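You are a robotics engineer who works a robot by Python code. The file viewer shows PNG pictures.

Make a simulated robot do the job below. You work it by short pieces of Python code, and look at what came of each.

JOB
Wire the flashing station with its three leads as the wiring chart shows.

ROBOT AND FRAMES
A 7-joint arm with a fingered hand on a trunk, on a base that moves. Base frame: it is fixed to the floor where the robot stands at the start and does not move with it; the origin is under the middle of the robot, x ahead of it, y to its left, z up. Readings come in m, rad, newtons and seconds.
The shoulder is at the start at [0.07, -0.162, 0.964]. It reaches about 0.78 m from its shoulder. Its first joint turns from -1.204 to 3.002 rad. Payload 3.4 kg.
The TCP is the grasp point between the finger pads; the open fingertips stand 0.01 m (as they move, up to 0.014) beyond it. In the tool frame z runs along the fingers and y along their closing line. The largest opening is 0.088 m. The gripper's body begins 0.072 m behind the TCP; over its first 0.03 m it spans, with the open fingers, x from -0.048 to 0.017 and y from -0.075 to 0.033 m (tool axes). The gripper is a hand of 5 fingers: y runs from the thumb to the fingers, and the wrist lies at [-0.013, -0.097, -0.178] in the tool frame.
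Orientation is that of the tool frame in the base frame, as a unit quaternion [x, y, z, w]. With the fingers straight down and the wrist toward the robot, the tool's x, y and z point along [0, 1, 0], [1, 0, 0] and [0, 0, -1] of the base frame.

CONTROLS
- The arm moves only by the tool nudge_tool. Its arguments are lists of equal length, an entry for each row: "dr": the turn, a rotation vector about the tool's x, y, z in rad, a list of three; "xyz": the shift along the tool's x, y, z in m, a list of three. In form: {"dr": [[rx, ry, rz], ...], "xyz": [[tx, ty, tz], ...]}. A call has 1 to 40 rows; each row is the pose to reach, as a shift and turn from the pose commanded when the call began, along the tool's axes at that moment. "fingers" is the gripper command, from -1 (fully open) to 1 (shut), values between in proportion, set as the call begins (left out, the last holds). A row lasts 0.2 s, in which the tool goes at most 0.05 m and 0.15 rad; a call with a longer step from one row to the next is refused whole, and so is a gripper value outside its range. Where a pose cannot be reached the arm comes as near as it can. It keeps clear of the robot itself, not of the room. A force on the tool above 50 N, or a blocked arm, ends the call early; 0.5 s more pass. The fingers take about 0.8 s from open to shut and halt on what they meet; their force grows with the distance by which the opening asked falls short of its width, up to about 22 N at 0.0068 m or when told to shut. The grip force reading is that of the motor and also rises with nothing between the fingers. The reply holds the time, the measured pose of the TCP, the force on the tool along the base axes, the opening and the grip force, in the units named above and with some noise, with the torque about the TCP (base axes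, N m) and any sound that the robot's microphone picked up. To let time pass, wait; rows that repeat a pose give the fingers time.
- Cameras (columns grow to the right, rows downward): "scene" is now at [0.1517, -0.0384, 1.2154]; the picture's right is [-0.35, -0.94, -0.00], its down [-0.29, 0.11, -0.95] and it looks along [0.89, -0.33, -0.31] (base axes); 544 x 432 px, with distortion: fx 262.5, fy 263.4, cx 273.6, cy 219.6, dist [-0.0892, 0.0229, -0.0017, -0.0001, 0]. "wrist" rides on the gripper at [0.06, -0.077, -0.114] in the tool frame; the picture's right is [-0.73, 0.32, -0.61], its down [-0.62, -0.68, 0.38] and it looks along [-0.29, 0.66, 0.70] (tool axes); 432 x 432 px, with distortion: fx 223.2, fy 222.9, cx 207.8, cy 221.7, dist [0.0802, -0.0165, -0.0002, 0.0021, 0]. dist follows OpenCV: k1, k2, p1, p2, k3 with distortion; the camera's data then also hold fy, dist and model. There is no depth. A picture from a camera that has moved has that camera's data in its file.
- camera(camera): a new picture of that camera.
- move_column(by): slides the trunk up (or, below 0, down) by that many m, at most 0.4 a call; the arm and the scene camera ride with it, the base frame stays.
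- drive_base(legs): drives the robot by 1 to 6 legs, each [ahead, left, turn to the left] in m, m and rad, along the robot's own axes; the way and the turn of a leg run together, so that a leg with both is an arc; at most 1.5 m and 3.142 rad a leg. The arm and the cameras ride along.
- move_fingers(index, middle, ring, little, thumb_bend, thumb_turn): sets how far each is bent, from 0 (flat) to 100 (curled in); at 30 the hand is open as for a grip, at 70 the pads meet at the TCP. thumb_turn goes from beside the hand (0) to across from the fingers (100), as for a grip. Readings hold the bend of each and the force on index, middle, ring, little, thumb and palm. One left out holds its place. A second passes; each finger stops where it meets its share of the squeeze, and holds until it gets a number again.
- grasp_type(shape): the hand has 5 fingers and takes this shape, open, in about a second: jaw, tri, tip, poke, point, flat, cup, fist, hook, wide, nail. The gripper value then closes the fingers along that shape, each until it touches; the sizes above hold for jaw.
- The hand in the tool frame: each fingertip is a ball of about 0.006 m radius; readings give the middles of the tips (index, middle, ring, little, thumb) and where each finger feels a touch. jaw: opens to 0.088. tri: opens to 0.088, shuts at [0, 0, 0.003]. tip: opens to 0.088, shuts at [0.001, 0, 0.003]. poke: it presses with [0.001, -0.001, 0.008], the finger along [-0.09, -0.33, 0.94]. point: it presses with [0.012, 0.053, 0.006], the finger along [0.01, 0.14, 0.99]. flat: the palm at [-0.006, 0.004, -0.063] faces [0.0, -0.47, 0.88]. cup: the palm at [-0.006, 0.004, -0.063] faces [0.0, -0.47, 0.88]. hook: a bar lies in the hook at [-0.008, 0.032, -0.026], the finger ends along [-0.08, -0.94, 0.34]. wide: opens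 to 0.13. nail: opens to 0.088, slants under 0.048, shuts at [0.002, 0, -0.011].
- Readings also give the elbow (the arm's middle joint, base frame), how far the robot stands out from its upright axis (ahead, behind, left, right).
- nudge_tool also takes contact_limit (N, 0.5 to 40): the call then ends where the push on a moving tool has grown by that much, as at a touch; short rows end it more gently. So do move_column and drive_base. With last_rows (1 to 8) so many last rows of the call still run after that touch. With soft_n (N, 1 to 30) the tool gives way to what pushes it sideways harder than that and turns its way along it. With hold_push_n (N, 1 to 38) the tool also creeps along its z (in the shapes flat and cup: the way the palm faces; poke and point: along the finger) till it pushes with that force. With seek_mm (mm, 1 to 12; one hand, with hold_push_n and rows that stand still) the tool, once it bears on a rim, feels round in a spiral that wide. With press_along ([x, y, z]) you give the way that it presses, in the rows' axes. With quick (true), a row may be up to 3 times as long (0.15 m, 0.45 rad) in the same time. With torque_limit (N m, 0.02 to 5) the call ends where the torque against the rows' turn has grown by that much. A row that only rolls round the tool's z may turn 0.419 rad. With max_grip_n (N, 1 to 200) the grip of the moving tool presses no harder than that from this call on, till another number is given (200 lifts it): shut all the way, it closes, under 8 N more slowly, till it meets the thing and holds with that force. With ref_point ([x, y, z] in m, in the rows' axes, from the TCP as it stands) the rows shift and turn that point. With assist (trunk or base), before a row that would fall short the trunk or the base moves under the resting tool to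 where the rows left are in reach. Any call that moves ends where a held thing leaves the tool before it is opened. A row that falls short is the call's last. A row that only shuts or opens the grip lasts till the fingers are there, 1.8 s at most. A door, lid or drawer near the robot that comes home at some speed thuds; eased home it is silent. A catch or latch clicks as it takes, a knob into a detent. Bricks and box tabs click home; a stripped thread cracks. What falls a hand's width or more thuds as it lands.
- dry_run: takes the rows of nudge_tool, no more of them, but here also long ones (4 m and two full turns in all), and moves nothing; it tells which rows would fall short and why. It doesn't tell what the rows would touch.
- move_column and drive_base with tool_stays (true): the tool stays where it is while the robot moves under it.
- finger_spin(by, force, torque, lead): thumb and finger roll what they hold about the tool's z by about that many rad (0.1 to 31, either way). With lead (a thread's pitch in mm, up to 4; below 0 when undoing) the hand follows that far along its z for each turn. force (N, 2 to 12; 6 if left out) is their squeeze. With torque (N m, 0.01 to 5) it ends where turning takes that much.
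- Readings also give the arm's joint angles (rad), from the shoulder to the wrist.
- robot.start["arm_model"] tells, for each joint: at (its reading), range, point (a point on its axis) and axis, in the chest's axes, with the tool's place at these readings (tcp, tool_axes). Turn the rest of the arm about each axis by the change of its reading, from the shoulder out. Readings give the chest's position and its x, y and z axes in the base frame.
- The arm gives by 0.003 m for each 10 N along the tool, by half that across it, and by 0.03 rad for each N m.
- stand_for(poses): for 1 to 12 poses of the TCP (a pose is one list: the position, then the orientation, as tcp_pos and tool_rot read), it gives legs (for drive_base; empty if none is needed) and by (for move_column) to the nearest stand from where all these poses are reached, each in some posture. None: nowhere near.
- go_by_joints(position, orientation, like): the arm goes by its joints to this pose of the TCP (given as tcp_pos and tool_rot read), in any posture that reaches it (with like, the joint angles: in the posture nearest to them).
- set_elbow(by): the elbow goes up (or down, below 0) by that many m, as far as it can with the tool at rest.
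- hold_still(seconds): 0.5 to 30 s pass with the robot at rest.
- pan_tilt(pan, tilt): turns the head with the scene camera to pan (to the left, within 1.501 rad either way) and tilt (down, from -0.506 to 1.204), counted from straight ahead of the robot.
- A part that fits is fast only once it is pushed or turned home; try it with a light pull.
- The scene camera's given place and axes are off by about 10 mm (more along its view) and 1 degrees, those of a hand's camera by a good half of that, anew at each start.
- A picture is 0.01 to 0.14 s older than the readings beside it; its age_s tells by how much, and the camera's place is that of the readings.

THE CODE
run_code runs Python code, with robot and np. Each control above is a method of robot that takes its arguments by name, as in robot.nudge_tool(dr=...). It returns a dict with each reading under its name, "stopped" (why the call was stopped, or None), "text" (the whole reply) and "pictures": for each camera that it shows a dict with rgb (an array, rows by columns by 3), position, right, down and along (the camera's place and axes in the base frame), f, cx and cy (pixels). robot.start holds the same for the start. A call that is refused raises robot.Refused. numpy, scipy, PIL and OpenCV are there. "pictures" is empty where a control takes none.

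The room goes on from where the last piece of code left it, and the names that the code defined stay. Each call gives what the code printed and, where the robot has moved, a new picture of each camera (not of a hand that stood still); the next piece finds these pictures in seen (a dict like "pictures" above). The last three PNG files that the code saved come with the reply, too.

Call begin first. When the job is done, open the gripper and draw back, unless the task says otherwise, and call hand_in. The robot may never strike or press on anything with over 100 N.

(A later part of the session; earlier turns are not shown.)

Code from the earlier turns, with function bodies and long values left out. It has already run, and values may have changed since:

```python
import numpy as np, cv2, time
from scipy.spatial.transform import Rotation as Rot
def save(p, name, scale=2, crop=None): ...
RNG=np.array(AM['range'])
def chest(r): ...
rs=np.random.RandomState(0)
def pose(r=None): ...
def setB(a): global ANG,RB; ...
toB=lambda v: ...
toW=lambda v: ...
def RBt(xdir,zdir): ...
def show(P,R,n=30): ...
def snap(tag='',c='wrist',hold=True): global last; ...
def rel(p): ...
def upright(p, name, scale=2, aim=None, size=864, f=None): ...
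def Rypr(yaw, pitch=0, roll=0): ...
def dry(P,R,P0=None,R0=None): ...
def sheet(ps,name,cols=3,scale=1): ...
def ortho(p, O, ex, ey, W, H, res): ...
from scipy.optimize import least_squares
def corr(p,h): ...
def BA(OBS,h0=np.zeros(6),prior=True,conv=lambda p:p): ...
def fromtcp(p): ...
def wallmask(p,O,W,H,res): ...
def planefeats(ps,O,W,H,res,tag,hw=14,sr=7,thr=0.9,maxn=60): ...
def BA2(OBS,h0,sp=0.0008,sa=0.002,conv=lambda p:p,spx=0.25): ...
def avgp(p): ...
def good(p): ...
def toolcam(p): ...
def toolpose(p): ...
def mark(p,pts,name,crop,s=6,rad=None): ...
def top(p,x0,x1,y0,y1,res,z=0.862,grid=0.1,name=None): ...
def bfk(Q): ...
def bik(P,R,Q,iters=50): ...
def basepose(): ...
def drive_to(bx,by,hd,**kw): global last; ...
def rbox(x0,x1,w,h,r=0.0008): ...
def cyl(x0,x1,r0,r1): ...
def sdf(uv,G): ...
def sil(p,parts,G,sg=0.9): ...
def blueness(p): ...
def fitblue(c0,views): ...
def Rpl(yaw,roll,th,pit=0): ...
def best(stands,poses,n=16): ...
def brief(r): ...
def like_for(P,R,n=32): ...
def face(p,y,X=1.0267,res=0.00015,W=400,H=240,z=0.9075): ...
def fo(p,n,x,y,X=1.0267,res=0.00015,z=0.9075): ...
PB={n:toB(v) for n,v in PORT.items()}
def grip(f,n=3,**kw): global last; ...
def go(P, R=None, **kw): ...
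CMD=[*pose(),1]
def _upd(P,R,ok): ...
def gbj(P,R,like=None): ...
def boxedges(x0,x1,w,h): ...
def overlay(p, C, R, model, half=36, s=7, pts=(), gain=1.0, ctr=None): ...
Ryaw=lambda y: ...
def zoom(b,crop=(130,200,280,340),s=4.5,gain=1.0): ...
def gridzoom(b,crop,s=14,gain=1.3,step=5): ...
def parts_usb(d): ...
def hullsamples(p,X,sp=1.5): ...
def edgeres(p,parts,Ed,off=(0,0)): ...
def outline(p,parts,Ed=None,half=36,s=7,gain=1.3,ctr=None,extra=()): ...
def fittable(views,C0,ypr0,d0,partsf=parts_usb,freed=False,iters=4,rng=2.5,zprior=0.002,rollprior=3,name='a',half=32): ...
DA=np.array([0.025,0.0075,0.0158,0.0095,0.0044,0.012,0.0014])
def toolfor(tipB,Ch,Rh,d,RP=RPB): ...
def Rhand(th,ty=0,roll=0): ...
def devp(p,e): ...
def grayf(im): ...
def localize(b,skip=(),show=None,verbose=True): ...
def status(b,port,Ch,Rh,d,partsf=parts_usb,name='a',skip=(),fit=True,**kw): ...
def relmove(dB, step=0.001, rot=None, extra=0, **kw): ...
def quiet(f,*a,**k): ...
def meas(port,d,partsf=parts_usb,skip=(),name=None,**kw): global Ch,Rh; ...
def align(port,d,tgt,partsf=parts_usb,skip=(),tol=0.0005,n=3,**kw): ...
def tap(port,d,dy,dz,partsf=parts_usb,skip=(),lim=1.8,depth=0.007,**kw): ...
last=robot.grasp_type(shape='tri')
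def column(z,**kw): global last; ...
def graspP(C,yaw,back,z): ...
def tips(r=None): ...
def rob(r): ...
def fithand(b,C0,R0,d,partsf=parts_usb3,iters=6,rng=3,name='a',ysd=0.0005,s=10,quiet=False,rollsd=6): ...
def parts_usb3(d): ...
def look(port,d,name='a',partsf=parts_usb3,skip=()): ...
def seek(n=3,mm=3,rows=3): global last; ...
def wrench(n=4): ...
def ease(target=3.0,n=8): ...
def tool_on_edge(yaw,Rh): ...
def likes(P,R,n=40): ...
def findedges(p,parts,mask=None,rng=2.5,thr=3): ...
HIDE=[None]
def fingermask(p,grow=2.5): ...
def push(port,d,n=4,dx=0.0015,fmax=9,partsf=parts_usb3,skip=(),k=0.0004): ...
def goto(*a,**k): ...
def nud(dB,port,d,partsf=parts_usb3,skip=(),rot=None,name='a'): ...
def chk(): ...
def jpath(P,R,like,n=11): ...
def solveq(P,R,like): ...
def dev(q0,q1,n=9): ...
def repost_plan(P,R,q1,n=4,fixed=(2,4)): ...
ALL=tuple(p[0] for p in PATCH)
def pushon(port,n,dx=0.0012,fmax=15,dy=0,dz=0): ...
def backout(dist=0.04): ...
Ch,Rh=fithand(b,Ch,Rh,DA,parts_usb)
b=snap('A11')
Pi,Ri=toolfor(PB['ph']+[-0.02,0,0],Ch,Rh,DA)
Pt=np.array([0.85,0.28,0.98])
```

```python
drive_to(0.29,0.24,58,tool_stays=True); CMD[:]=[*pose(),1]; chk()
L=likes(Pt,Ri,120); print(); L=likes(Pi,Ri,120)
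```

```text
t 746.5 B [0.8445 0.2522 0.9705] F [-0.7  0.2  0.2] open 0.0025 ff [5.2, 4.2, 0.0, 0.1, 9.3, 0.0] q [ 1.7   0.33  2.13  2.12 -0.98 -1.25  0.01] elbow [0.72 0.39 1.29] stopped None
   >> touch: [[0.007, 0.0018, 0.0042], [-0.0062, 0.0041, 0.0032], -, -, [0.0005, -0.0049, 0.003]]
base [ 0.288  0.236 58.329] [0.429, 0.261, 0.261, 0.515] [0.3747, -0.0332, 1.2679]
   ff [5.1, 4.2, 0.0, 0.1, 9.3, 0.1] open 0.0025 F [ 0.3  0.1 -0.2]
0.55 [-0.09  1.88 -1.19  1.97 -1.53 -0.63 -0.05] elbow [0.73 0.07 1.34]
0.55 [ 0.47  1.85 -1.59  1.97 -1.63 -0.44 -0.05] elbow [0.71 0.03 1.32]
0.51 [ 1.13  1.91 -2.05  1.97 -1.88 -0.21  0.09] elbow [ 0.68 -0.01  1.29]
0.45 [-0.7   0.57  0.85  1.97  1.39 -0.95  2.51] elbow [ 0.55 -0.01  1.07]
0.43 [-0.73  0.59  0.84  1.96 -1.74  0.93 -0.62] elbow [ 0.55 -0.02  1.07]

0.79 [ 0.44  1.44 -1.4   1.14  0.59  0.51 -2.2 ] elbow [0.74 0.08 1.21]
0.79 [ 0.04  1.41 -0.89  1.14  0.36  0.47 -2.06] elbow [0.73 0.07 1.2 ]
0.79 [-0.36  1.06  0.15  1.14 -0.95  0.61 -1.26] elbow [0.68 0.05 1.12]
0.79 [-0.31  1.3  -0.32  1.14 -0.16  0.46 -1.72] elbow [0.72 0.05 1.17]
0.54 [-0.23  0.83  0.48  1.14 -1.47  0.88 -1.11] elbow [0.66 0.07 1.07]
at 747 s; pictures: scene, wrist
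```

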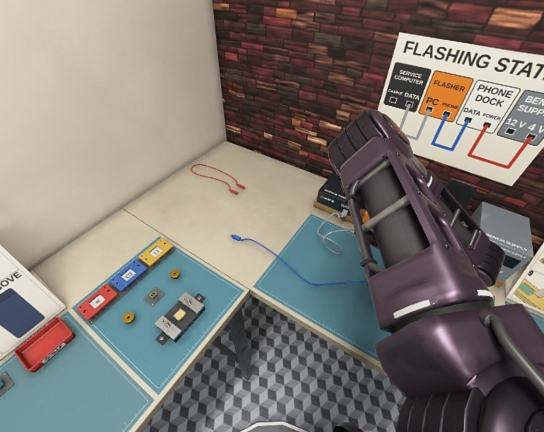

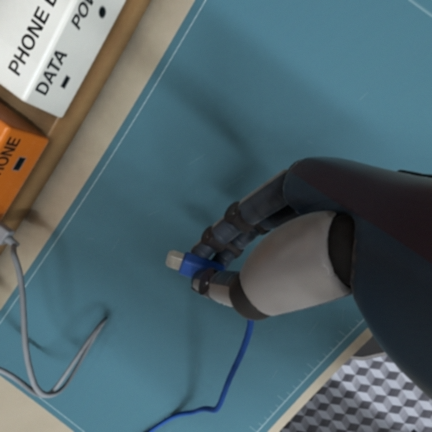

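```python
from scipy.spatial.transform import Slerp
def repost_plan2(P1,R1,q1,n=8,fixed=(0,),wr=0.1):
    cp,cR=chest(last); q0=np.array(last['joint angles']); P0,R0=pose(); out=[]; prev=q0
    sl=Slerp([0,1],Rot.from_matrix([R0,R1]))
    for f in np.arange(1,n+1)/n:
        qi=q0+(q1-q0)*f; Pw0=P0+(toW(P1)-P0)*f; Rw0=sl(min(1,f*1.6)).as_matrix()
        Pt=cR.T@(Pw0-cp); Rt=cR.T@Rw0
        def res(q):
            p,Rq,_,_=bfk(q[None]); w=np.full(7,0.002); w[list(fixed)]=1
            return np.r_[p[0]-Pt,wr*Rot.from_matrix(Rt@Rq[0].T).as_rotvec(),w*(q-qi),0.004*(q-prev)]
        q=least_squares(res,np.clip(prev+(q1-q0)/n,RNG[:,0]+0.09,RNG[:,1]-0.09),bounds=(RNG[:,0]+0.08,RNG[:,1]-0.08)).x
        p,Rq,pts,_=bfk(q[None]); Pw=cp+cR@p[0]; Rw=cR@Rq[0]
        print(np.round(q,2),np.round(toB(Pw),3),'turn',round(np.degrees(Rot.from_matrix(Rw@Rw0.T).magnitude())),'dev',round(dev(prev,q),3),'elbow',np.round(toB(cp+cR@pts[0,3]),2),'wrist',np.round(toB(cp+cR@pts[0,6]),2))
        out.append((Pw,Rw,q)); prev=q
    return out
Pt=np.array([0.87,0.28,0.98])
q1=solveq(Pt,Ri,[-0.6,0.6,0.8,1.9,1.39,-0.95,2.51]); print(q1)
plan=repost_plan2(Pt,Ri,q1,10)
```

```text
[-0.6506  0.605   0.8435  1.8873  1.41   -0.9793  2.4816]
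[ 1.47  0.1   2.    2.15 -0.86 -1.33  0.33] [0.85  0.258 0.965] turn 13 dev 0.004 elbow [0.67 0.44 1.22] wrist [0.78 0.21 1.09]
[ 1.23 -0.12  1.88  2.22 -0.61 -1.33  0.66] [0.854 0.264 0.962] turn 26 dev 0.004 elbow [0.61 0.46 1.16] wrist [0.77 0.24 1.08]
[ 1.   -0.26  1.79  2.26 -0.31 -1.33  0.96] [0.856 0.271 0.962] turn 34 dev 0.003 elbow [0.55 0.45 1.1 ] wrist [0.75 0.24 1.06]
[ 0.76 -0.32  1.71  2.25  0.02 -1.33  1.24] [0.858 0.275 0.962] turn 37 dev 0.003 elbow [0.51 0.42 1.05] wrist [0.73 0.24 1.04]
[ 0.52 -0.31  1.61  2.19  0.35 -1.33  1.51] [0.86  0.278 0.964] turn 37 dev 0.003 elbow [0.49 0.37 1.01] wrist [0.73 0.23 1.02]
[ 0.29 -0.23  1.48  2.1   0.65 -1.33  1.77] [0.864 0.279 0.967] turn 32 dev 0.003 elbow [0.48 0.31 0.97] wrist [0.74 0.21 1.  ]
[ 0.05 -0.08  1.31  2.02  0.88 -1.33  1.98] [0.868 0.279 0.97 ] turn 24 dev 0.004 elbow [0.48 0.23 0.96] wrist [0.76 0.19 1.  ]
[-0.18  0.16  1.13  1.94  1.08 -1.33  2.19] [0.869 0.279 0.974] turn 12 dev 0.005 elbow [0.51 0.14 0.97] wrist [0.78 0.17 1.02]
[-0.42  0.43  0.97  1.89  1.27 -1.28  2.39] [0.868 0.277 0.979] turn 0 dev 0.005 elbow [0.54 0.05 1.01] wrist [0.8  0.16 1.05]
[-0.65  0.6   0.84  1.89  1.41 -0.98  2.48] [0.87 0.28 0.98] turn 0 dev 0.003 elbow [ 0.56 -0.    1.06] wrist [0.81 0.16 1.05]
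at 747 s; pictures: none, as the robot has not moved
```

```python
def runplan(plan):
    for Pw,Rw,q in plan:
        r=quiet(gbj,Pw,Rw,[float(x) for x in q])
        print(np.round(last['joint angles'],2),np.round(toB(last['tcp_pos']),3),'elbow',np.round(toB(last['elbow']),2),last['finger forces'],last['stopped'])
        if last['stopped']: return False
    return True
try: runplan(plan)
except robot.Refused as e: print('refused',e)
chk()
```

```text
[ 1.7   0.23  2.16  2.15 -0.89 -1.1   0.12] [0.851 0.258 0.966] elbow [0.7  0.41 1.29] [5.3, 3.8, 0.1, 0.1, 9.0, 0.0] None
[ 1.45 -0.03  2.06  2.22 -0.63 -1.18  0.42] [0.854 0.265 0.962] elbow [0.64 0.46 1.22] [5.1, 4.0, 0.1, 0.0, 9.1, 0.0] None
[ 1.64  0.11  2.36  2.26 -0.26 -1.09  0.08] [0.855 0.271 0.962] elbow [0.67 0.44 1.27] [6.5, 4.5, 0.1, 0.0, 10.8, 0.1] None
[ 1.49  0.09  2.41  2.24 -0.04 -1.32  0.24] [0.858 0.275 0.963] elbow [0.66 0.44 1.23] [5.1, 4.1, 0.1, 0.1, 9.2, 0.0] None
refused it found no way there; nothing moved
   ff [5.2, 3.9, 0.0, 0.1, 9.0, 0.1] open 0.0028 F [ 0.1 -0.  -0.2]
at 753 s; pictures: scene, wrist
```

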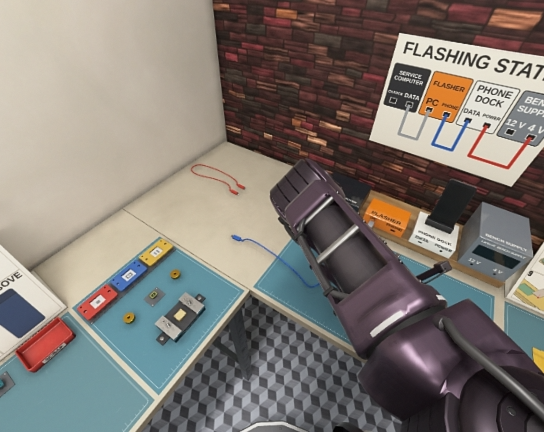

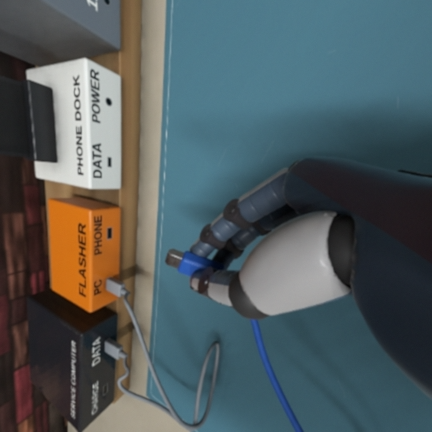

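```python
def branch(stand,P,R,q0,n=24,sd=0.25):
    bx,by,hd,cz=stand; cR=RB@Rot.from_euler('z',hd,degrees=True).as_matrix(); cp=toW([bx,by,cz])
    Q=np.clip(np.array(q0)+rs.randn(n,7)*sd,RNG[:,0],RNG[:,1])
    Q,m,pts=bik(np.tile(cR.T@(toW(P)-cp),(n,1)),np.tile(cR.T@R,(n,1,1)),Q,70)
    m=np.where((Q[:,0]>1.2)&(Q[:,2]>1.0),m,-1) if q0[2]>1 else m
    i=m.argmax(); return m[i],Q[i],toB(cp+cR@pts[i,3])
for st_ in [(0.29,0.24,58,1.27),(0.29,0.24,40,1.27),(0.29,0.1,58,1.27),(0.29,0.0,58,1.27),(0.29,0.1,40,1.27),(0.29,0.1,75,1.27),(0.29,0.1,58,1.15),(0.35,0.0,58,1.2)]:
    m,q,e=branch(st_,Pi+[0.03,0,0],Ri,[2.3,1.2,2.1,1.2,-1.3,-1.0,0.0]); print(st_,round(m,2),np.round(q,2),np.round(e,2))
```

```text
(0.29, 0.24, 58, 1.27) -1.0 [ 2.97  1.8   2.35  0.97 -2.86 -0.55  1.3 ] [0.72 0.06 1.18]
(0.29, 0.24, 40, 1.27) 0.14 [ 1.22  0.39  2.28  0.76 -0.81 -1.27  1.06] [0.73 0.22 1.16]
(0.29, 0.1, 58, 1.27) -1.0 [ 2.97  1.95  2.57  1.19 -1.05  0.44 -0.91] [ 0.7  -0.07  1.14]
(0.29, 0.0, 58, 1.27) -1.0 [ 1.08  0.32  1.89  0.6  -0.38 -1.01  1.45] [0.7  0.12 1.13]
(0.29, 0.1, 40, 1.27) 0.21 [ 1.23  0.21  2.3   0.56  2.29  0.97 -1.89] [0.71 0.13 1.15]
(0.29, 0.1, 75, 1.27) -1.0 [ 1.    0.73  2.32  0.92 -0.51 -1.37  1.14] [0.72 0.23 1.14]
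(0.29, 0.1, 58, 1.15) 0.21 [ 1.72  0.47  2.34  1.27 -1.06 -1.21  0.98] [0.74 0.22 1.17]
(0.35, 0.0, 58, 1.2) 0.22 [ 1.53  0.11  2.26  1.36 -0.69 -1.19  1.05] [0.73 0.2  1.17]
at 753 s; pictures: none, as the robot has not moved
```

```python
def plan_off(stand,q0,P0,R0,P1,R1,like1,n=8,show=True):
    bx,by,hd,cz=stand; cR=RB@Rot.from_euler('z',hd,degrees=True).as_matrix(); cp=toW([bx,by,cz])
    def ik(P,R,q,w0=0,q0v=0):
        Pt=cR.T@(toW(P)-cp); Rt=cR.T@R
        def res(x):
            p,Rq,_,_=bfk(x[None]); return np.r_[p[0]-Pt,0.1*Rot.from_matrix(Rt@Rq[0].T).as_rotvec(),0.002*(x-q),w0*(x[0]-q0v)]
        return least_squares(res,np.clip(q,RNG[:,0]+0.09,RNG[:,1]-0.09),bounds=(RNG[:,0]+0.08,RNG[:,1]-0.08)).x
    qa=ik(P0,R0,np.array(q0)); qb=ik(P1,R1,np.array(like1)); prev=qa
    sl=Slerp([0,1],Rot.from_matrix([R0,R1]))
    for f in np.arange(0,n+1)/n:
        Rw0=sl(f).as_matrix(); q=ik(P0+(P1-P0)*f,Rw0,prev+(qb-qa)/n*(f>0),1,qa[0]+(qb[0]-qa[0])*f); prev=q
        p,Rq,pts,_=bfk(q[None]); e=toB(cp+cR@pts[0,3])
        print(np.round(q,2),np.round(toB(cp+cR@p[0]),3),'turn',round(np.degrees(Rot.from_matrix(cR@Rq[0]@Rw0.T).magnitude())),'elbow',np.round(e,2),'from axis',round(np.hypot(e[0]-bx,e[1]-by),2))
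P0,R0=pose(); P0=toB(P0)
for st_ in [(0.22,0.25,85,1.27),(0.15,0.25,75,1.27),(0.22,0.25,85,1.15)]:
    print(st_); plan_off(st_,last['joint angles'],P0,R0,Pt,Ri,[-0.6,0.5,1.1,1.6,1.5,-1.1,2.3],6)
```

```text
(0.22, 0.25, 85, 1.27)
[ 1.29  0.85  2.37  1.94 -0.28 -1.33  0.36] [0.858 0.276 0.962] turn 0 elbow [0.65 0.46 1.2 ] from axis 0.47
[ 0.94  0.55  2.24  1.94 -0.15 -1.33  0.88] [0.863 0.279 0.962] turn 10 elbow [0.58 0.48 1.11] from axis 0.43
[ 0.59  0.33  2.11  1.92  0.12 -1.33  1.31] [0.865 0.282 0.963] turn 17 elbow [0.52 0.44 1.03] from axis 0.36
[ 0.24  0.22  1.98  1.85  0.46 -1.33  1.65] [0.866 0.283 0.965] turn 19 elbow [0.48 0.36 0.98] from axis 0.29
[-0.11  0.22  1.83  1.73  0.8  -1.33  1.92] [0.868 0.282 0.969] turn 15 elbow [0.48 0.26 0.98] from axis 0.26
[-0.45  0.32  1.67  1.56  1.17 -1.33  2.08] [0.869 0.281 0.975] turn 6 elbow [0.5  0.17 1.02] from axis 0.29
[-0.8   0.44  1.45  1.36  1.65 -1.19  2.06] [0.87 0.28 0.98] turn 0 elbow [0.53 0.1  1.08] from axis 0.34
(0.15, 0.25, 75, 1.27)
[ 1.35  0.67  2.24  1.7  -0.34 -1.11  0.5 ] [0.858 0.276 0.962] turn 0 elbow [0.58 0.43 1.2 ] from axis 0.47
[ 1.03  0.56  2.08  1.65 -0.28 -1.33  0.92] [0.86  0.277 0.965] turn 1 elbow [0.56 0.43 1.13] from axis 0.44
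[ 0.71  0.42  1.9   1.64 -0.03 -1.33  1.3 ] [0.865 0.279 0.964] turn 10 elbow [0.51 0.4  1.06] from axis 0.39
[ 0.39  0.38  1.75  1.58  0.3  -1.33  1.61] [0.868 0.281 0.966] turn 14 elbow [0.49 0.34 1.01] from axis 0.35
[ 0.07  0.44  1.61  1.46  0.67 -1.33  1.86] [0.87  0.282 0.97 ] turn 12 elbow [0.48 0.25 1.  ] from axis 0.33
[-0.24  0.61  1.45  1.26  1.08 -1.33  2.  ] [0.869 0.281 0.975] turn 4 elbow [0.5  0.17 1.04] from axis 0.36
[-0.56  0.78  1.23  1.03  1.61 -1.21  1.97] [0.87 0.28 0.98] turn 0 elbow [0.53 0.12 1.1 ] from axis 0.4
(0.22, 0.25, 85, 1.15)
[ 1.87  0.85  1.8   2.15 -0.62 -1.33  0.32] [0.858 0.276 0.962] turn 0 elbow [0.65 0.46 1.2 ] from axis 0.48
[ 1.4   0.63  1.86  2.16 -0.54 -1.33  0.79] [0.864 0.28  0.961] turn 15 elbow [0.61 0.51 1.1 ] from axis 0.47
[ 0.92  0.42  1.9   2.18 -0.21 -1.33  1.25] [0.869 0.284 0.959] turn 29 elbow [0.55 0.5  0.98] from axis 0.42
[ 0.45  0.28  1.91  2.14  0.28 -1.33  1.7 ] [0.87  0.286 0.96 ] turn 34 elbow [0.51 0.41 0.89] from axis 0.33
[-0.02  0.26  1.86  2.01  0.77 -1.33  2.08] [0.87  0.286 0.964] turn 30 elbow [0.49 0.28 0.86] from axis 0.27
[-0.5   0.35  1.77  1.82  1.21 -1.33  2.33] [0.869 0.284 0.972] turn 17 elbow [0.51 0.16 0.91] from axis 0.3
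[-0.97  0.51  1.66  1.56  1.69 -1.32  2.34] [0.87 0.28 0.98] turn 0 elbow [0.54 0.08 1.01] from axis 0.36
at 753 s; pictures: none, as the robot has not moved
```

```python
drive_to(0.16,0.245,75,tool_stays=True); CMD[:]=[*pose(),1]; chk()
q1=solveq(Pt,Ri,[-0.5,0.75,1.25,1.05,1.55,-1.25,1.97]); print(q1)
plan=repost_plan2(Pt,Ri,q1,8)
try: runplan(plan)
except robot.Refused as e: print('refused',e)
chk()
```

```text
t 758.4 B [0.8578 0.28   0.9619] F [ 0.4  0.3 -0.5] open 0.0024 ff [5.9, 3.7, 0.0, 0.1, 9.5, 0.1] q [ 1.38  0.65  2.26  1.77 -0.32 -1.14  0.44] elbow [0.6  0.44 1.21] stopped None
   >> touch: [[0.008, 0.0029, 0.0042], [-0.0081, 0.0036, 0.0026], -, -, [0.0014, -0.0054, 0.0029]]
base [ 0.159  0.248 75.345] [0.368, 0.261, 0.261, 0.683] [0.2906, 0.0614, 1.2712]
   ff [5.9, 3.7, 0.0, 0.1, 9.5, 0.0] open 0.0024 F [-0.   0.4 -0.6]
[-0.548   0.7088  1.2774  1.1545  1.5297 -1.2371  2.0302]
[ 1.14  0.58  2.14  1.72 -0.33 -1.33  0.78] [0.86  0.28  0.963] turn 2 dev 0.004 elbow [0.58 0.43 1.15] wrist [0.74 0.23 1.04]
[ 0.9   0.44  2.01  1.71 -0.15 -1.33  1.11] [0.865 0.283 0.961] turn 13 dev 0.004 elbow [0.54 0.43 1.09] wrist [0.74 0.24 1.04]
[ 0.66  0.35  1.91  1.68  0.1  -1.33  1.38] [0.869 0.285 0.961] turn 21 dev 0.003 elbow [0.51 0.4  1.04] wrist [0.74 0.24 1.02]
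[ 0.42  0.33  1.82  1.61  0.41 -1.33  1.61] [0.871 0.287 0.963] turn 25 dev 0.003 elbow [0.49 0.34 1.01] wrist [0.75 0.22 1.01]
[ 0.17  0.37  1.72  1.48  0.74 -1.33  1.79] [0.872 0.288 0.966] turn 25 dev 0.003 elbow [0.48 0.28 1.  ] wrist [0.76 0.2  1.01]
[-0.07  0.46  1.58  1.37  0.98 -1.33  1.92] [0.872 0.286 0.97 ] turn 16 dev 0.003 elbow [0.49 0.21 1.01] wrist [0.77 0.18 1.02]
[-0.31  0.59  1.43  1.24  1.24 -1.33  2.  ] [0.87  0.282 0.975] turn 6 dev 0.002 elbow [0.51 0.16 1.04] wrist [0.79 0.17 1.04]
[-0.55  0.71  1.28  1.16  1.53 -1.24  2.03] [0.87 0.28 0.98] turn 0 dev 0.002 elbow [0.53 0.11 1.08] wrist [0.81 0.16 1.05]
[ 1.14  0.58  2.14  1.72 -0.33 -1.33  0.78] [0.86  0.281 0.964] elbow [0.58 0.44 1.15] [6.0, 3.8, 0.1, 0.0, 9.8, 0.0] None
[ 0.91  0.44  2.01  1.72 -0.16 -1.34  1.1 ] [0.866 0.282 0.962] elbow [0.54 0.43 1.1 ] [5.7, 3.9, 0.0, 0.0, 9.5, 0.0] None
[ 0.66  0.35  1.91  1.69  0.1  -1.34  1.38] [0.868 0.284 0.962] elbow [0.51 0.4  1.04] [5.9, 4.2, 0.1, 0.0, 10.0, 0.1] None
[ 0.42  0.33  1.82  1.61  0.4  -1.34  1.6 ] [0.871 0.286 0.961] elbow [0.49 0.35 1.01] [5.6, 3.6, 0.1, 0.0, 9.1, 0.0] None
[-0.04  0.36  1.54  1.48  0.91 -1.16  1.96] [0.873 0.287 0.966] elbow [0.47 0.23 0.99] [5.6, 4.2, 0.0, 0.0, 9.8, 0.0] None
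[-0.21  0.46  1.46  1.38  1.12 -1.21  2.  ] [0.872 0.285 0.969] elbow [0.48 0.18 1.01] [6.1, 4.0, 0.1, 0.0, 9.9, 0.1] None
[-0.41  0.6   1.36  1.25  1.35 -1.24  2.03] [0.87  0.283 0.975] elbow [0.51 0.13 1.05] [6.1, 4.1, 0.0, 0.0, 10.1, 0.0] None
[-0.61  0.72  1.24  1.17  1.6  -1.18  2.04] [0.87  0.28  0.981] elbow [0.52 0.11 1.09] [6.0, 3.9, 0.0, 0.0, 9.7, 0.0] None
   ff [6.1, 3.9, 0.1, 0.0, 9.7, 0.0] open 0.0015 F [ 0.1 -0.4  0.5]
at 770 s; pictures: scene, wrist
```

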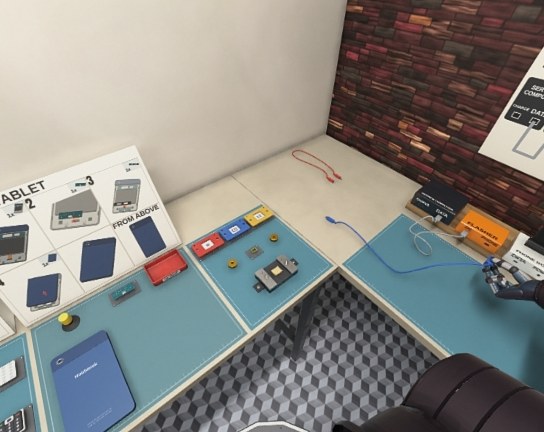

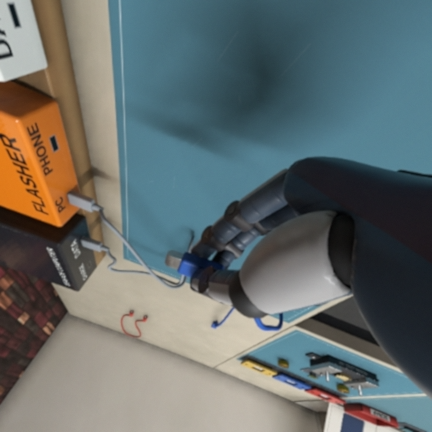

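```python
drive_to(0.30,0.22,56,tool_stays=True); CMD[:]=[*pose(),1]
r=robot.pan_tilt(pan=-0.9,tilt=0.8)
go(np.array([0.93,0.295,0.93]),Ri,step=0.01,extra=1); chk()
b=snap('A12'); Ch,Rh=fithand(b,Ch,Rh,DA,parts_usb3,name='b')
Pi,Ri=toolfor(PB['ph']+[-0.02,0,0],Ch,Rh,DA); print(Pi); print(dry(toW(Pi+[0.03,0,0]),Ri))
```

```text
t 776.0 B [0.8699 0.2757 0.9801] F [ 0.3 -0.1  0.6] open 0.0016 ff [5.9, 3.9, 0.0, 0.0, 9.6, 0.1] q [-0.49  0.52  0.78  1.96  1.25 -1.1   2.54] elbow [0.56 0.   1.03] stopped None
   >> touch: [[0.0064, 0.0023, 0.0047], [-0.0079, 0.0037, 0.0026], -, -, [0.0005, -0.005, 0.003]]
base [ 0.31   0.218 55.349] [0.382, 0.261, 0.261, 0.537] [0.3694, -0.0569, 1.2703]
t 779.7 B [0.9308 0.2969 0.9314] F [-0.1  0.6  0.7] open 0.0021 ff [5.6, 4.4, 0.0, 0.0, 9.7, 0.0] q [-0.28  0.6   0.63  1.59  1.28 -1.03  2.34] elbow [0.61 0.04 1.03] stopped None
   >> touch: [[0.0081, 0.0025, 0.0041], [-0.007, 0.0043, 0.0032], -, -, [0.0005, -0.0052, 0.0037]]
   ff [5.6, 4.4, 0.0, 0.0, 9.9, 0.0] open 0.0021 F [0.3 0.1 0.1]
C [ 0.0125 -0.0019  0.0124] tip [ 0.021  -0.0026  0.0166] theta 26.1 toward +y -4.1 roll 2.2 pinch in plug [-0.0144  0.0001  0.0029] sd [0.3 0.4 0.8 0.9 1.5 1.1] rms 0.33
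[0.9804 0.2961 0.9062]
every row is in reach
fingertips at the last pose, as now bent (base frame): [[0.938, -0.495, 0.899], [0.932, -0.481, 0.898], [0.873, -0.488, 0.913], [0.865, -0.48, 0.915], [0.934, -0.489, 0.914]]
at 781 s; pictures: scene, wrist, b.png
```

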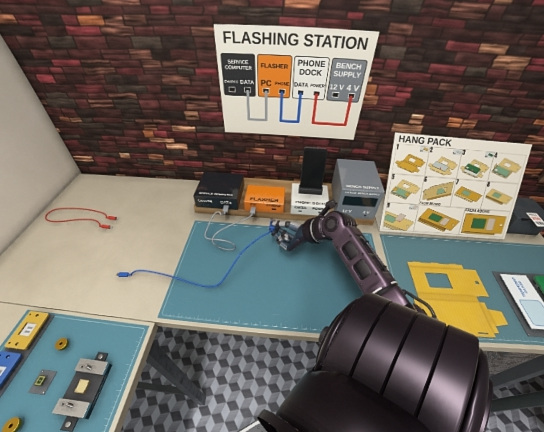

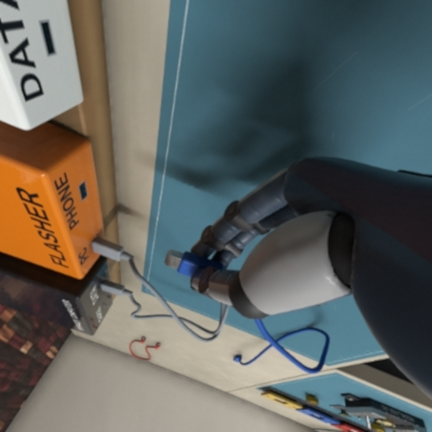

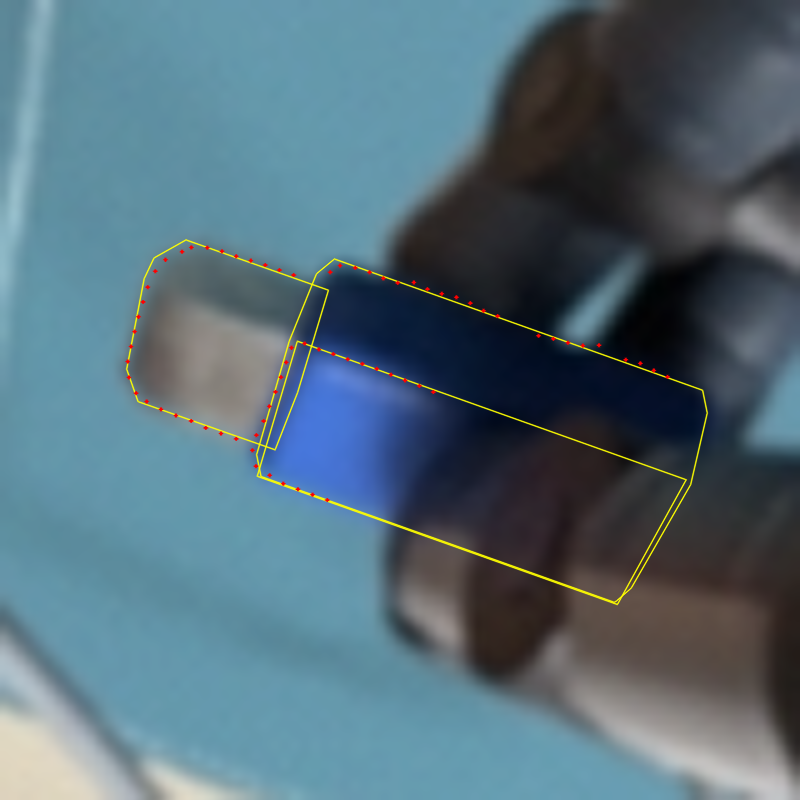

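```python
go(Pi,Ri,step=0.006,contact_limit=3,extra=2)
SK_=('cd','cdL','pc')
b=snap('A13'); P,R,Ch,Rh,off=status(b,'ph',Ch,Rh,DA,parts_usb3,skip=SK_,name='b')
relmove(np.array([-0.009,0.0002,0])-off,step=0.003,extra=1,quiet=True)
off=align('ph',DA,[-0.009,0.0002,0.0],parts_usb3,skip=SK_,tol=0.0007,name='a')
```

```text
t 784.2 B [0.9801 0.2954 0.9068] F [ 0.2 -0.1 -0.2] open 0.0021 ff [5.6, 4.4, 0.1, 0.0, 9.8, 0.0] q [-0.1   0.67  0.55  1.29  1.3  -1.02  2.22] elbow [0.65 0.07 1.04] stopped None
   >> touch: [[0.0075, 0.0023, 0.0041], [-0.007, 0.0039, 0.0032], -, -, [0.0008, -0.0056, 0.0032]]
feat [('pcL', [-0.8, 0.4], 0.78), ('ph', [-0.4, 1.4], 0.92), ('phL', [-0.8, 1.2], 0.94), ('dd', [0.4, 1.8], 0.99), ('ddL', [-0.6, 2.4], 0.94)] shift B [-0.0066 -0.4962 -0.6109] left [ 0.2  0.4 -0.1 -0.3  0.2 -0.  -0.7  0.1  0.2 -0.2]
C [ 0.0125 -0.002   0.0122] tip [ 0.021  -0.0027  0.0165] theta 26.7 toward +y -4.0 roll 1.9 pinch in plug [-0.0145  0.      0.0028] sd [0.3 0.4 0.8 0.9 1.5 1. ] rms 0.29
tip - port (mm) [-19.8  -2.9  -0.5] yaw 0.8 pitch up -0.2 wide axis [ 0.014 -1.     0.005]
  off [-8.1  0.6 -1.3] yaw -0.3 pitch -1.7 Ch [12.6 -1.8 12.2] tcp [-34.4  -4.8  -1.3] F [-0.3  0.2 -0.2] ff 5.6,9.8
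  off [-9.4  0.3  0.5] yaw -0.0 pitch -2.1 Ch [12.8 -2.1 11.6] tcp [-35.6  -4.5   0.1] F [-0.3 -0.  -0.2] ff 5.5,9.8
at 787 s; pictures: scene, wrist, b.png, a.png
```

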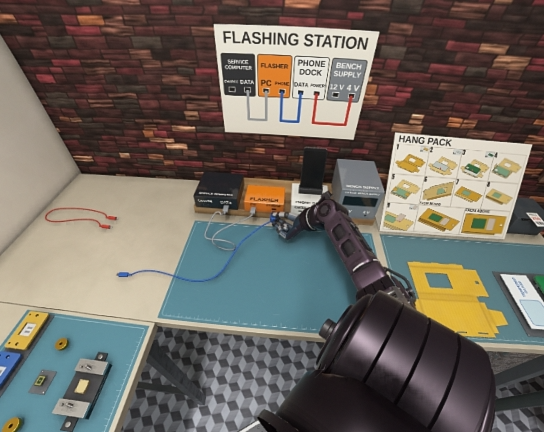

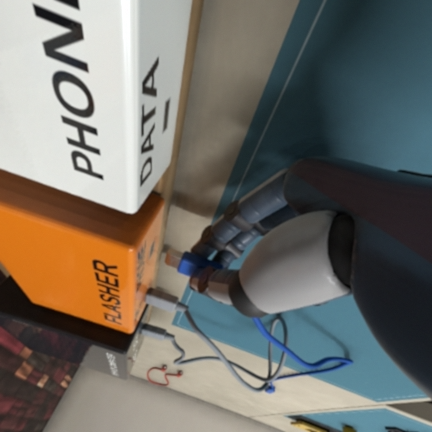

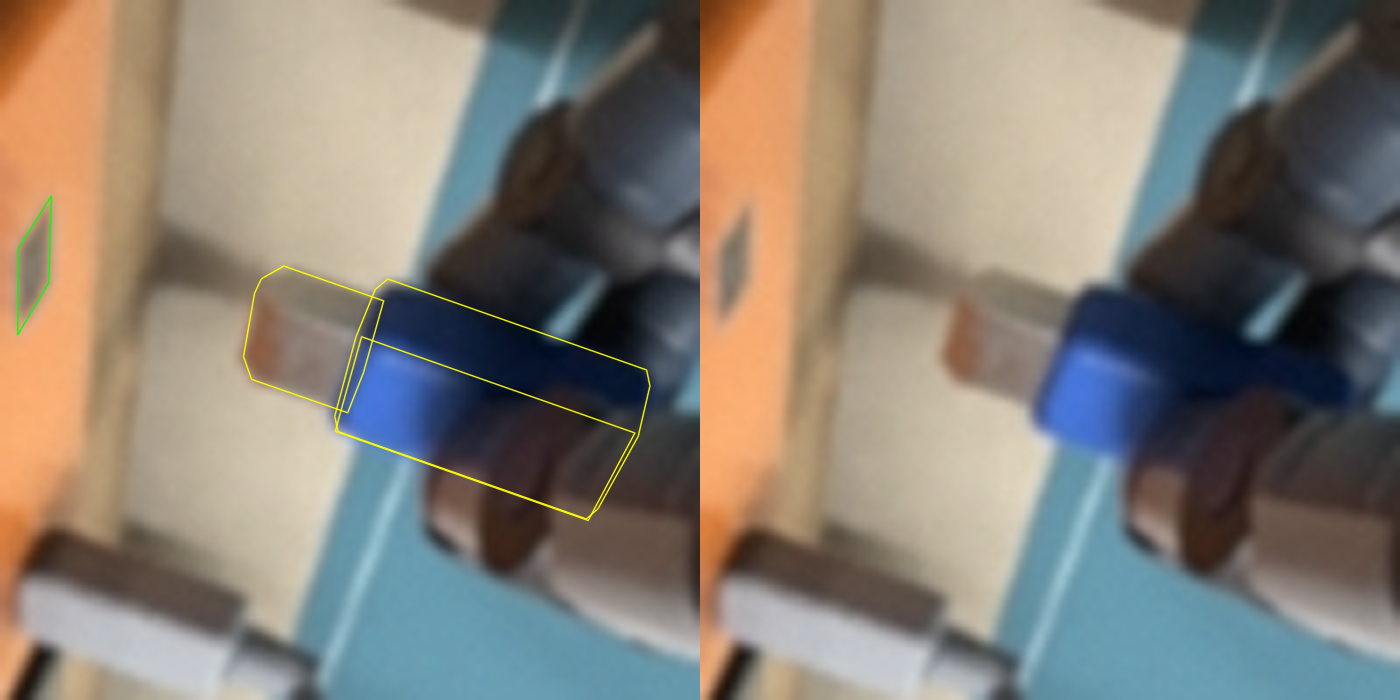

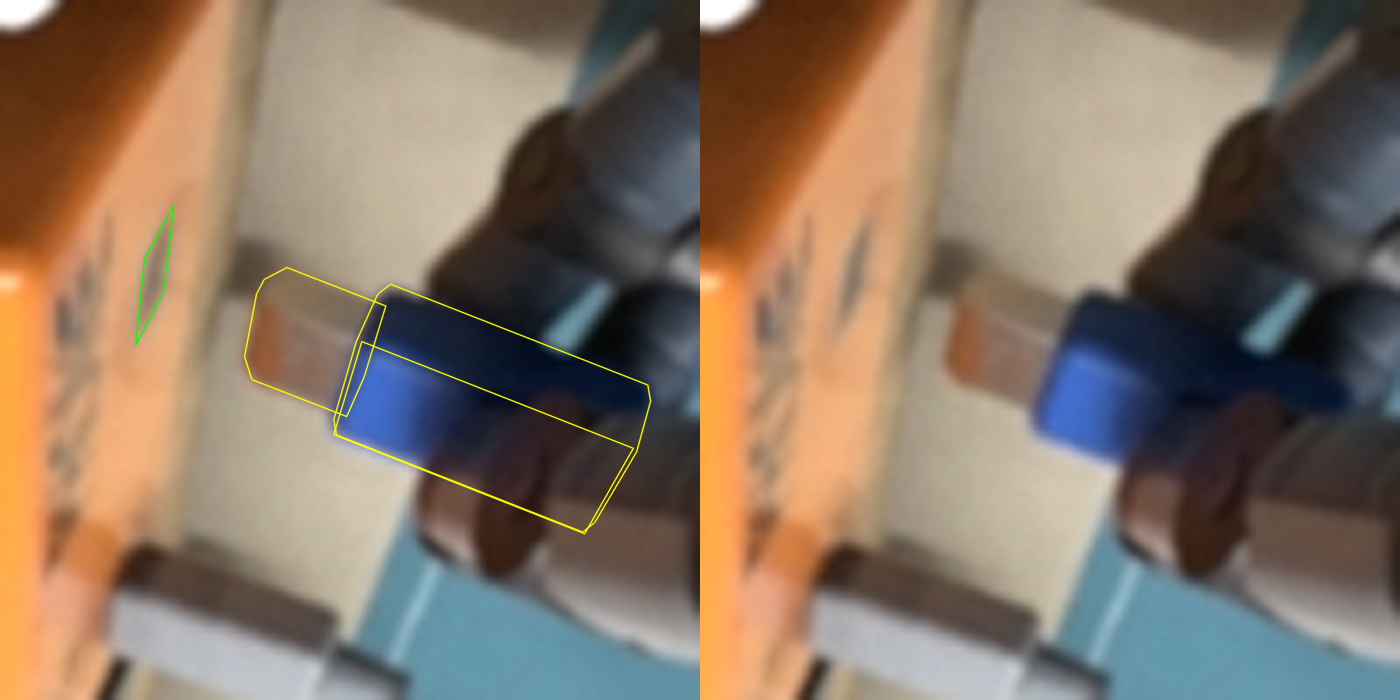

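```python
relmove([0.0065,0,-0.0003],step=0.002,rot=[0,-1.0,0],extra=1,quiet=True)
SK2=tuple(n for n in ALL if n not in('dd','ddL'))
off=align('ph',DA,[-0.0025,0.0005,0.0],parts_usb3,skip=SK2,tol=0.0007,n=4)
if max(abs(off[1]-0.0005),abs(off[2]))<0.001:
    relmove([0.008,0,0],step=0.0008,contact_limit=3)
    HIDE[0]='ph'
    try: off,b=meas('ph',DA,parts_usb3,ALL,name='a')
    finally: HIDE[0]=None
```

```text
off [-1.6  0.1 -0.2] yaw -1.3 pitch -0.3 Ch [12.6 -2.1 11.5] tcp [-27.5  -4.5  -1.1] F [-0.4  0.1 -0.5] ff 5.6,9.8
t 791.5 B [1.0022 0.2979 0.9065] F [-0.1 -0.2  0.1] open 0.0022 ff [8.1, 6.4, 0.0, 0.0, 13.7, 0.0] q [-0.01  0.7   0.52  1.16  1.32 -1.02  2.14] elbow [0.66 0.08 1.04] stopped stopped in row 10: the force on the tool changed by as much as was asked; the commanded pose now lies on the row's line, as far along as the tool got
   >> touch: [[0.008, 0.0035, 0.0039], [-0.007, 0.0038, 0.0028], -, -, [0.0003, -0.0055, 0.0022]]
   >> stopped in row 10: the force on the tool changed by as much as was asked; the commanded pose now lies on the row's line, as far along as the tool got
  off [ 2.2 -0.5 -0.2] yaw 0.9 pitch -2.4 Ch [12.4 -1.3 11.4] tcp [-23.5  -5.3   0. ] F [-0.4  0.2 -0.7] ff 6.2,10.5
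at 792 s; pictures: scene, wrist, a.png
```

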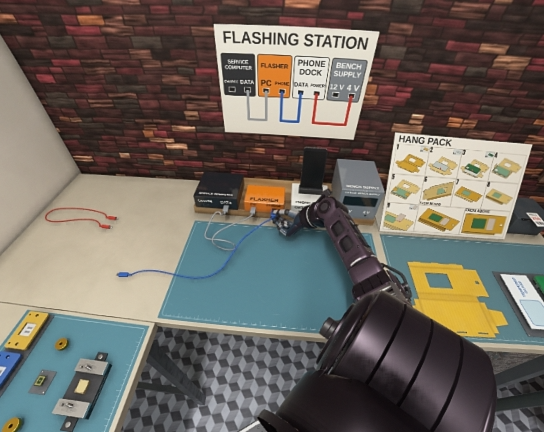

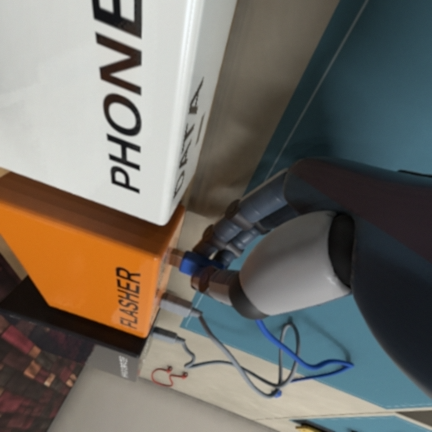

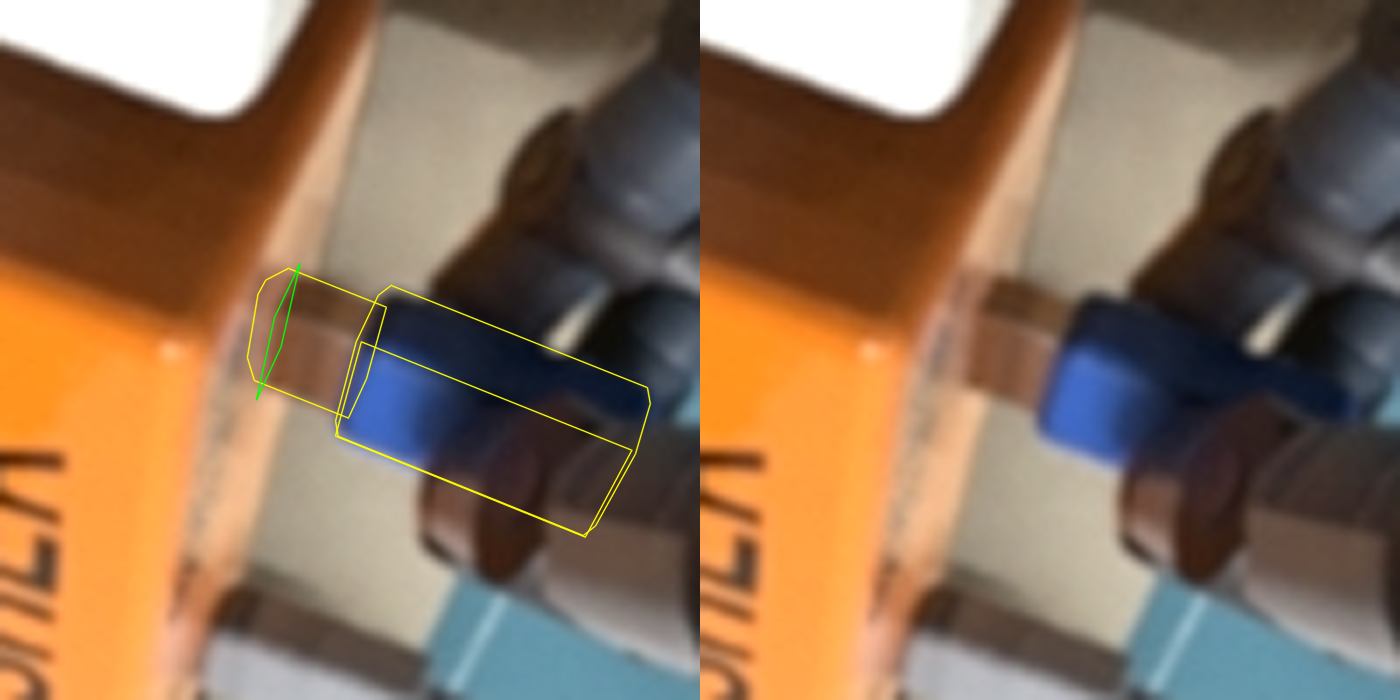

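```python
off=nud([1.2,1.0,-0.3],'ph',DA,skip=ALL)
off=nud([1.2,0.7,0],'ph',DA,skip=ALL)
grip(1.0,2,max_grip_n=16)
off=nud([1.3,0.4,0],'ph',DA,skip=ALL)
print(last['fingertips'])
```

```text
off [ 2.4 -0.1 -0.2] yaw 0.5 pitch -0.5 Ch [12.1 -1.7 11.4] tcp [-23.   -5.   -0.7] F [-2.3 -0.1 -0.2] ff 6.2,10.7
  off [ 2.7  0.2 -0.5] yaw 0.9 pitch 0.5 Ch [11.9 -1.6 11.6] tcp [-22.6  -5.1  -1. ] F [-3.6 -0.6 -0.8] ff 8.6,13.9
t 796.4 B [1.004  0.2987 0.906 ] F [-3.5 -0.1 -1. ] open 0.0018 ff [10.3, 8.0, 0.1, 0.0, 17.1, 0.1] q [ 0.    0.7   0.52  1.14  1.32 -1.02  2.13] elbow [0.66 0.09 1.04] stopped None
   >> touch: [[0.0081, 0.0031, 0.0045], [-0.007, 0.0029, 0.0029], -, -, [0.001, -0.0048, 0.0018]]
  off [ 3.1  0.7 -0.1] yaw 0.7 pitch 0.5 Ch [12.5 -2.3 10.8] tcp [-22.5  -3.7  -1.3] F [-6.3 -0.3 -2.8] ff 12.1,17.5
[[0.0102, 0.0051, 0.0032], [-0.0058, 0.0066, 0.0034], [-0.0208, -0.0028, -0.0554], [-0.0307, -0.0045, -0.0599], [0.0011, -0.0092, 0.0019]]
at 798 s; pictures: scene, wrist, a.png
```

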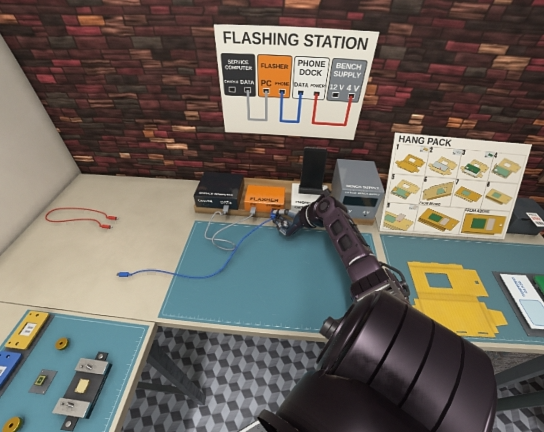

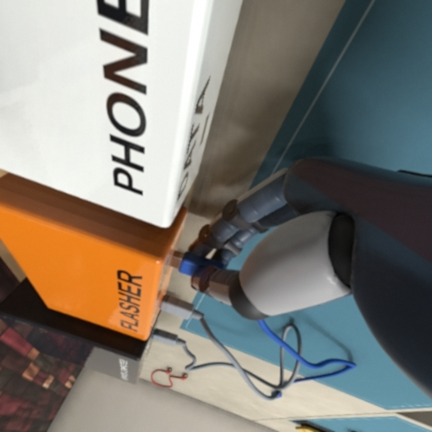

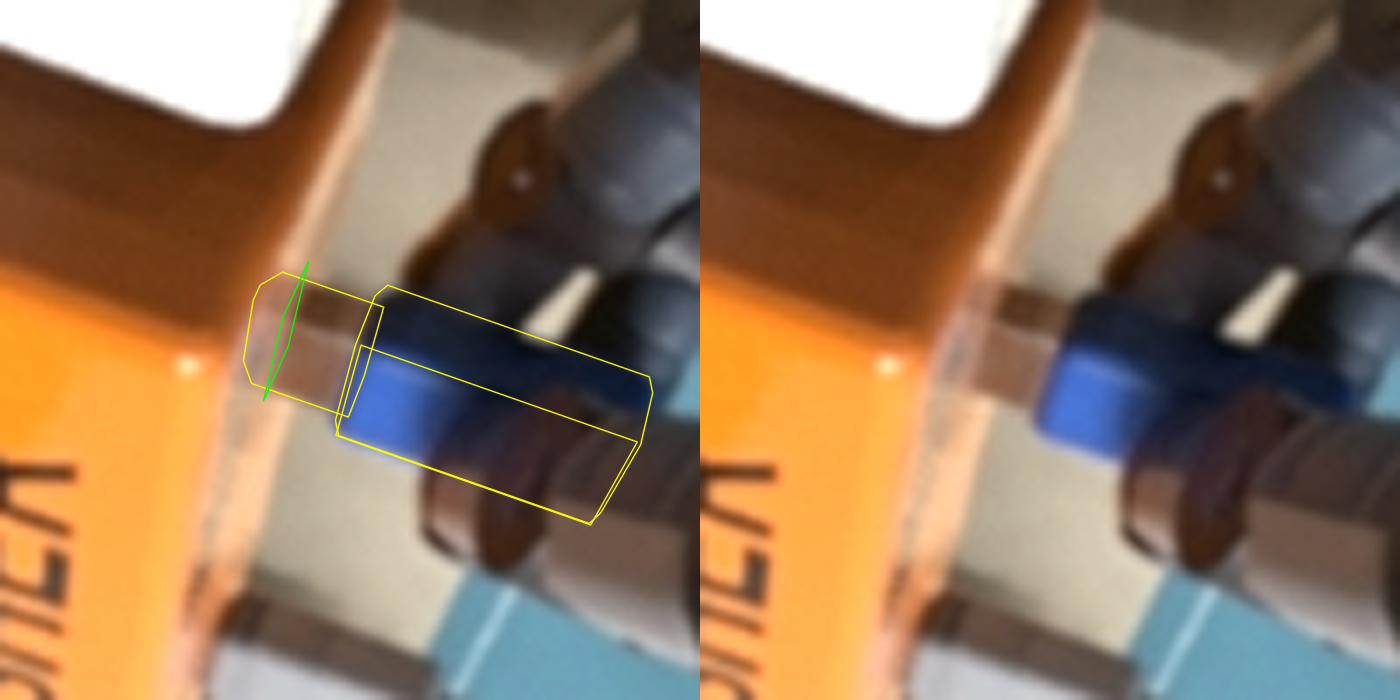

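```python
off=nud([0.8,0.5,-0.9],'ph',DA,skip=ALL)
grip(1.0,2,max_grip_n=20)
pushon('ph',3,dy=0.0002)
print(last['fingertips'])
b=snap('x'); sheet([zoom(b,(130,200,250,320),7,1.5)],'a',1)
```

```text
off [ 4.6 -0.3 -1.3] yaw -3.9 pitch -1.2 Ch [11.  -1.7  9.7] tcp [-19.1  -3.6  -1.9] F [-4.1 -1.2  0.8] ff 9.3,17.4
t 800.8 B [1.0067 0.3004 0.9055] F [-2.2 -2.1  1.5] open 0.0026 ff [11.6, 8.2, 0.1, 0.1, 20.2, 0.0] q [ 0.02  0.7   0.51  1.13  1.32 -1.01  2.12] elbow [0.67 0.09 1.04] stopped None
   >> touch: [[0.0018, 0.0027, 0.0035], [-0.0097, 0.0034, 0.0035], -, -, [-0.0013, -0.0047, 0.0019]]
[-19.9  -3.1  -1.4] F [-4.1 -1.3  0.5] [10.1, 9.7, 0.0, 0.0, 20.4, 0.1] thumb [-1.1 -7.7  1.9] open 0.002
[-19.8  -0.9  -1.7] F [-6.9 -1.2 -0. ] [10.4, 9.6, 0.1, 0.0, 19.9, 0.0] thumb [-1.7 -8.3  1.8] open 0.002
[-18.4  -2.2  -2.6] F [-8.  -0.7  0.2] [9.9, 9.9, 0.1, 0.1, 20.1, 0.1] thumb [-3.  -7.6  1.9] open 0.002
[[0.0058, 0.006, 0.0043], [-0.009, 0.0069, 0.0031], [-0.0208, -0.0028, -0.0554], [-0.0307, -0.0045, -0.0599], [-0.003, -0.0076, 0.0019]]
at 806 s; pictures: scene, wrist, a.png
```

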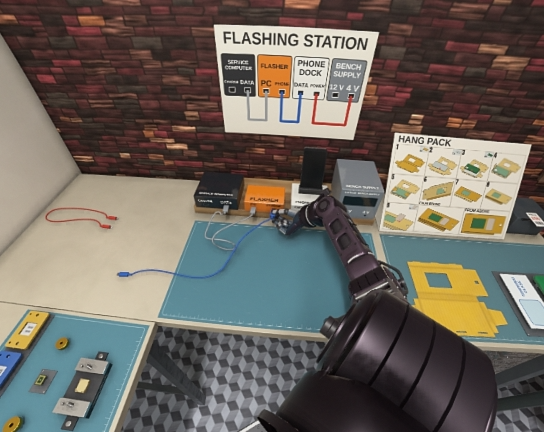

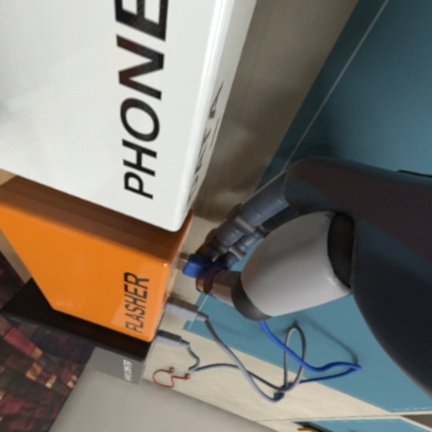

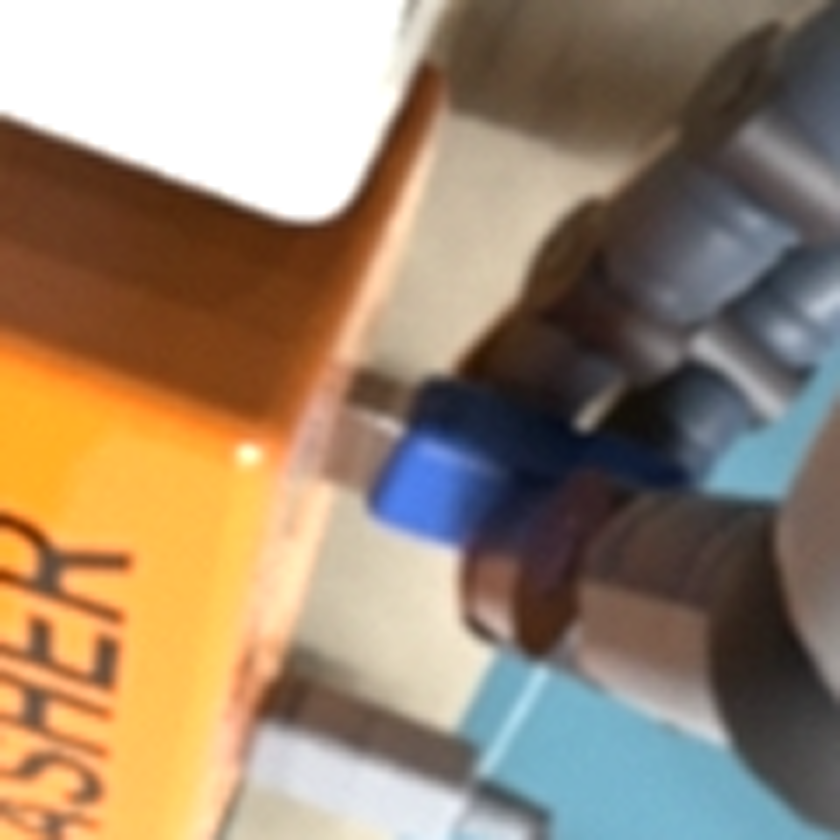

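```python
ok=pushon('ph',5)
b=snap('x'); sheet([zoom(b,(130,200,250,320),7,1.5)],'a',1)
```

```text
[-18.2  -2.4  -2.1] F [-9.  -0.3 -1.3] [10.7, 10.2, 0.0, 0.0, 20.2, 0.0] thumb [-2.  -7.5  1.7] open 0.002
[-18.7  -2.1  -0.7] F [-11.1  -0.4  -0.8] [10.4, 10.4, 0.1, 0.0, 20.7, 0.0] thumb [-2.9 -7.8  2.5] open 0.002
[-18.4  -1.3  -2.1] F [-12.3   0.1  -2.5] [12.4, 10.7, 0.0, 0.0, 21.4, 0.0] thumb [-2.8 -8.7  1.8] open 0.0019
   >> heard: snap
[-15.7  -0.7  -0.9] F [-9.1 -0.9 -1. ] [12.0, 8.8, 0.1, 0.0, 21.1, 0.0] thumb [-0.8 -9.1  2.2] open 0.0028
HEARD ['heard: snaptime_s: 812.1']
at 813 s; pictures: scene, wrist, a.png
```

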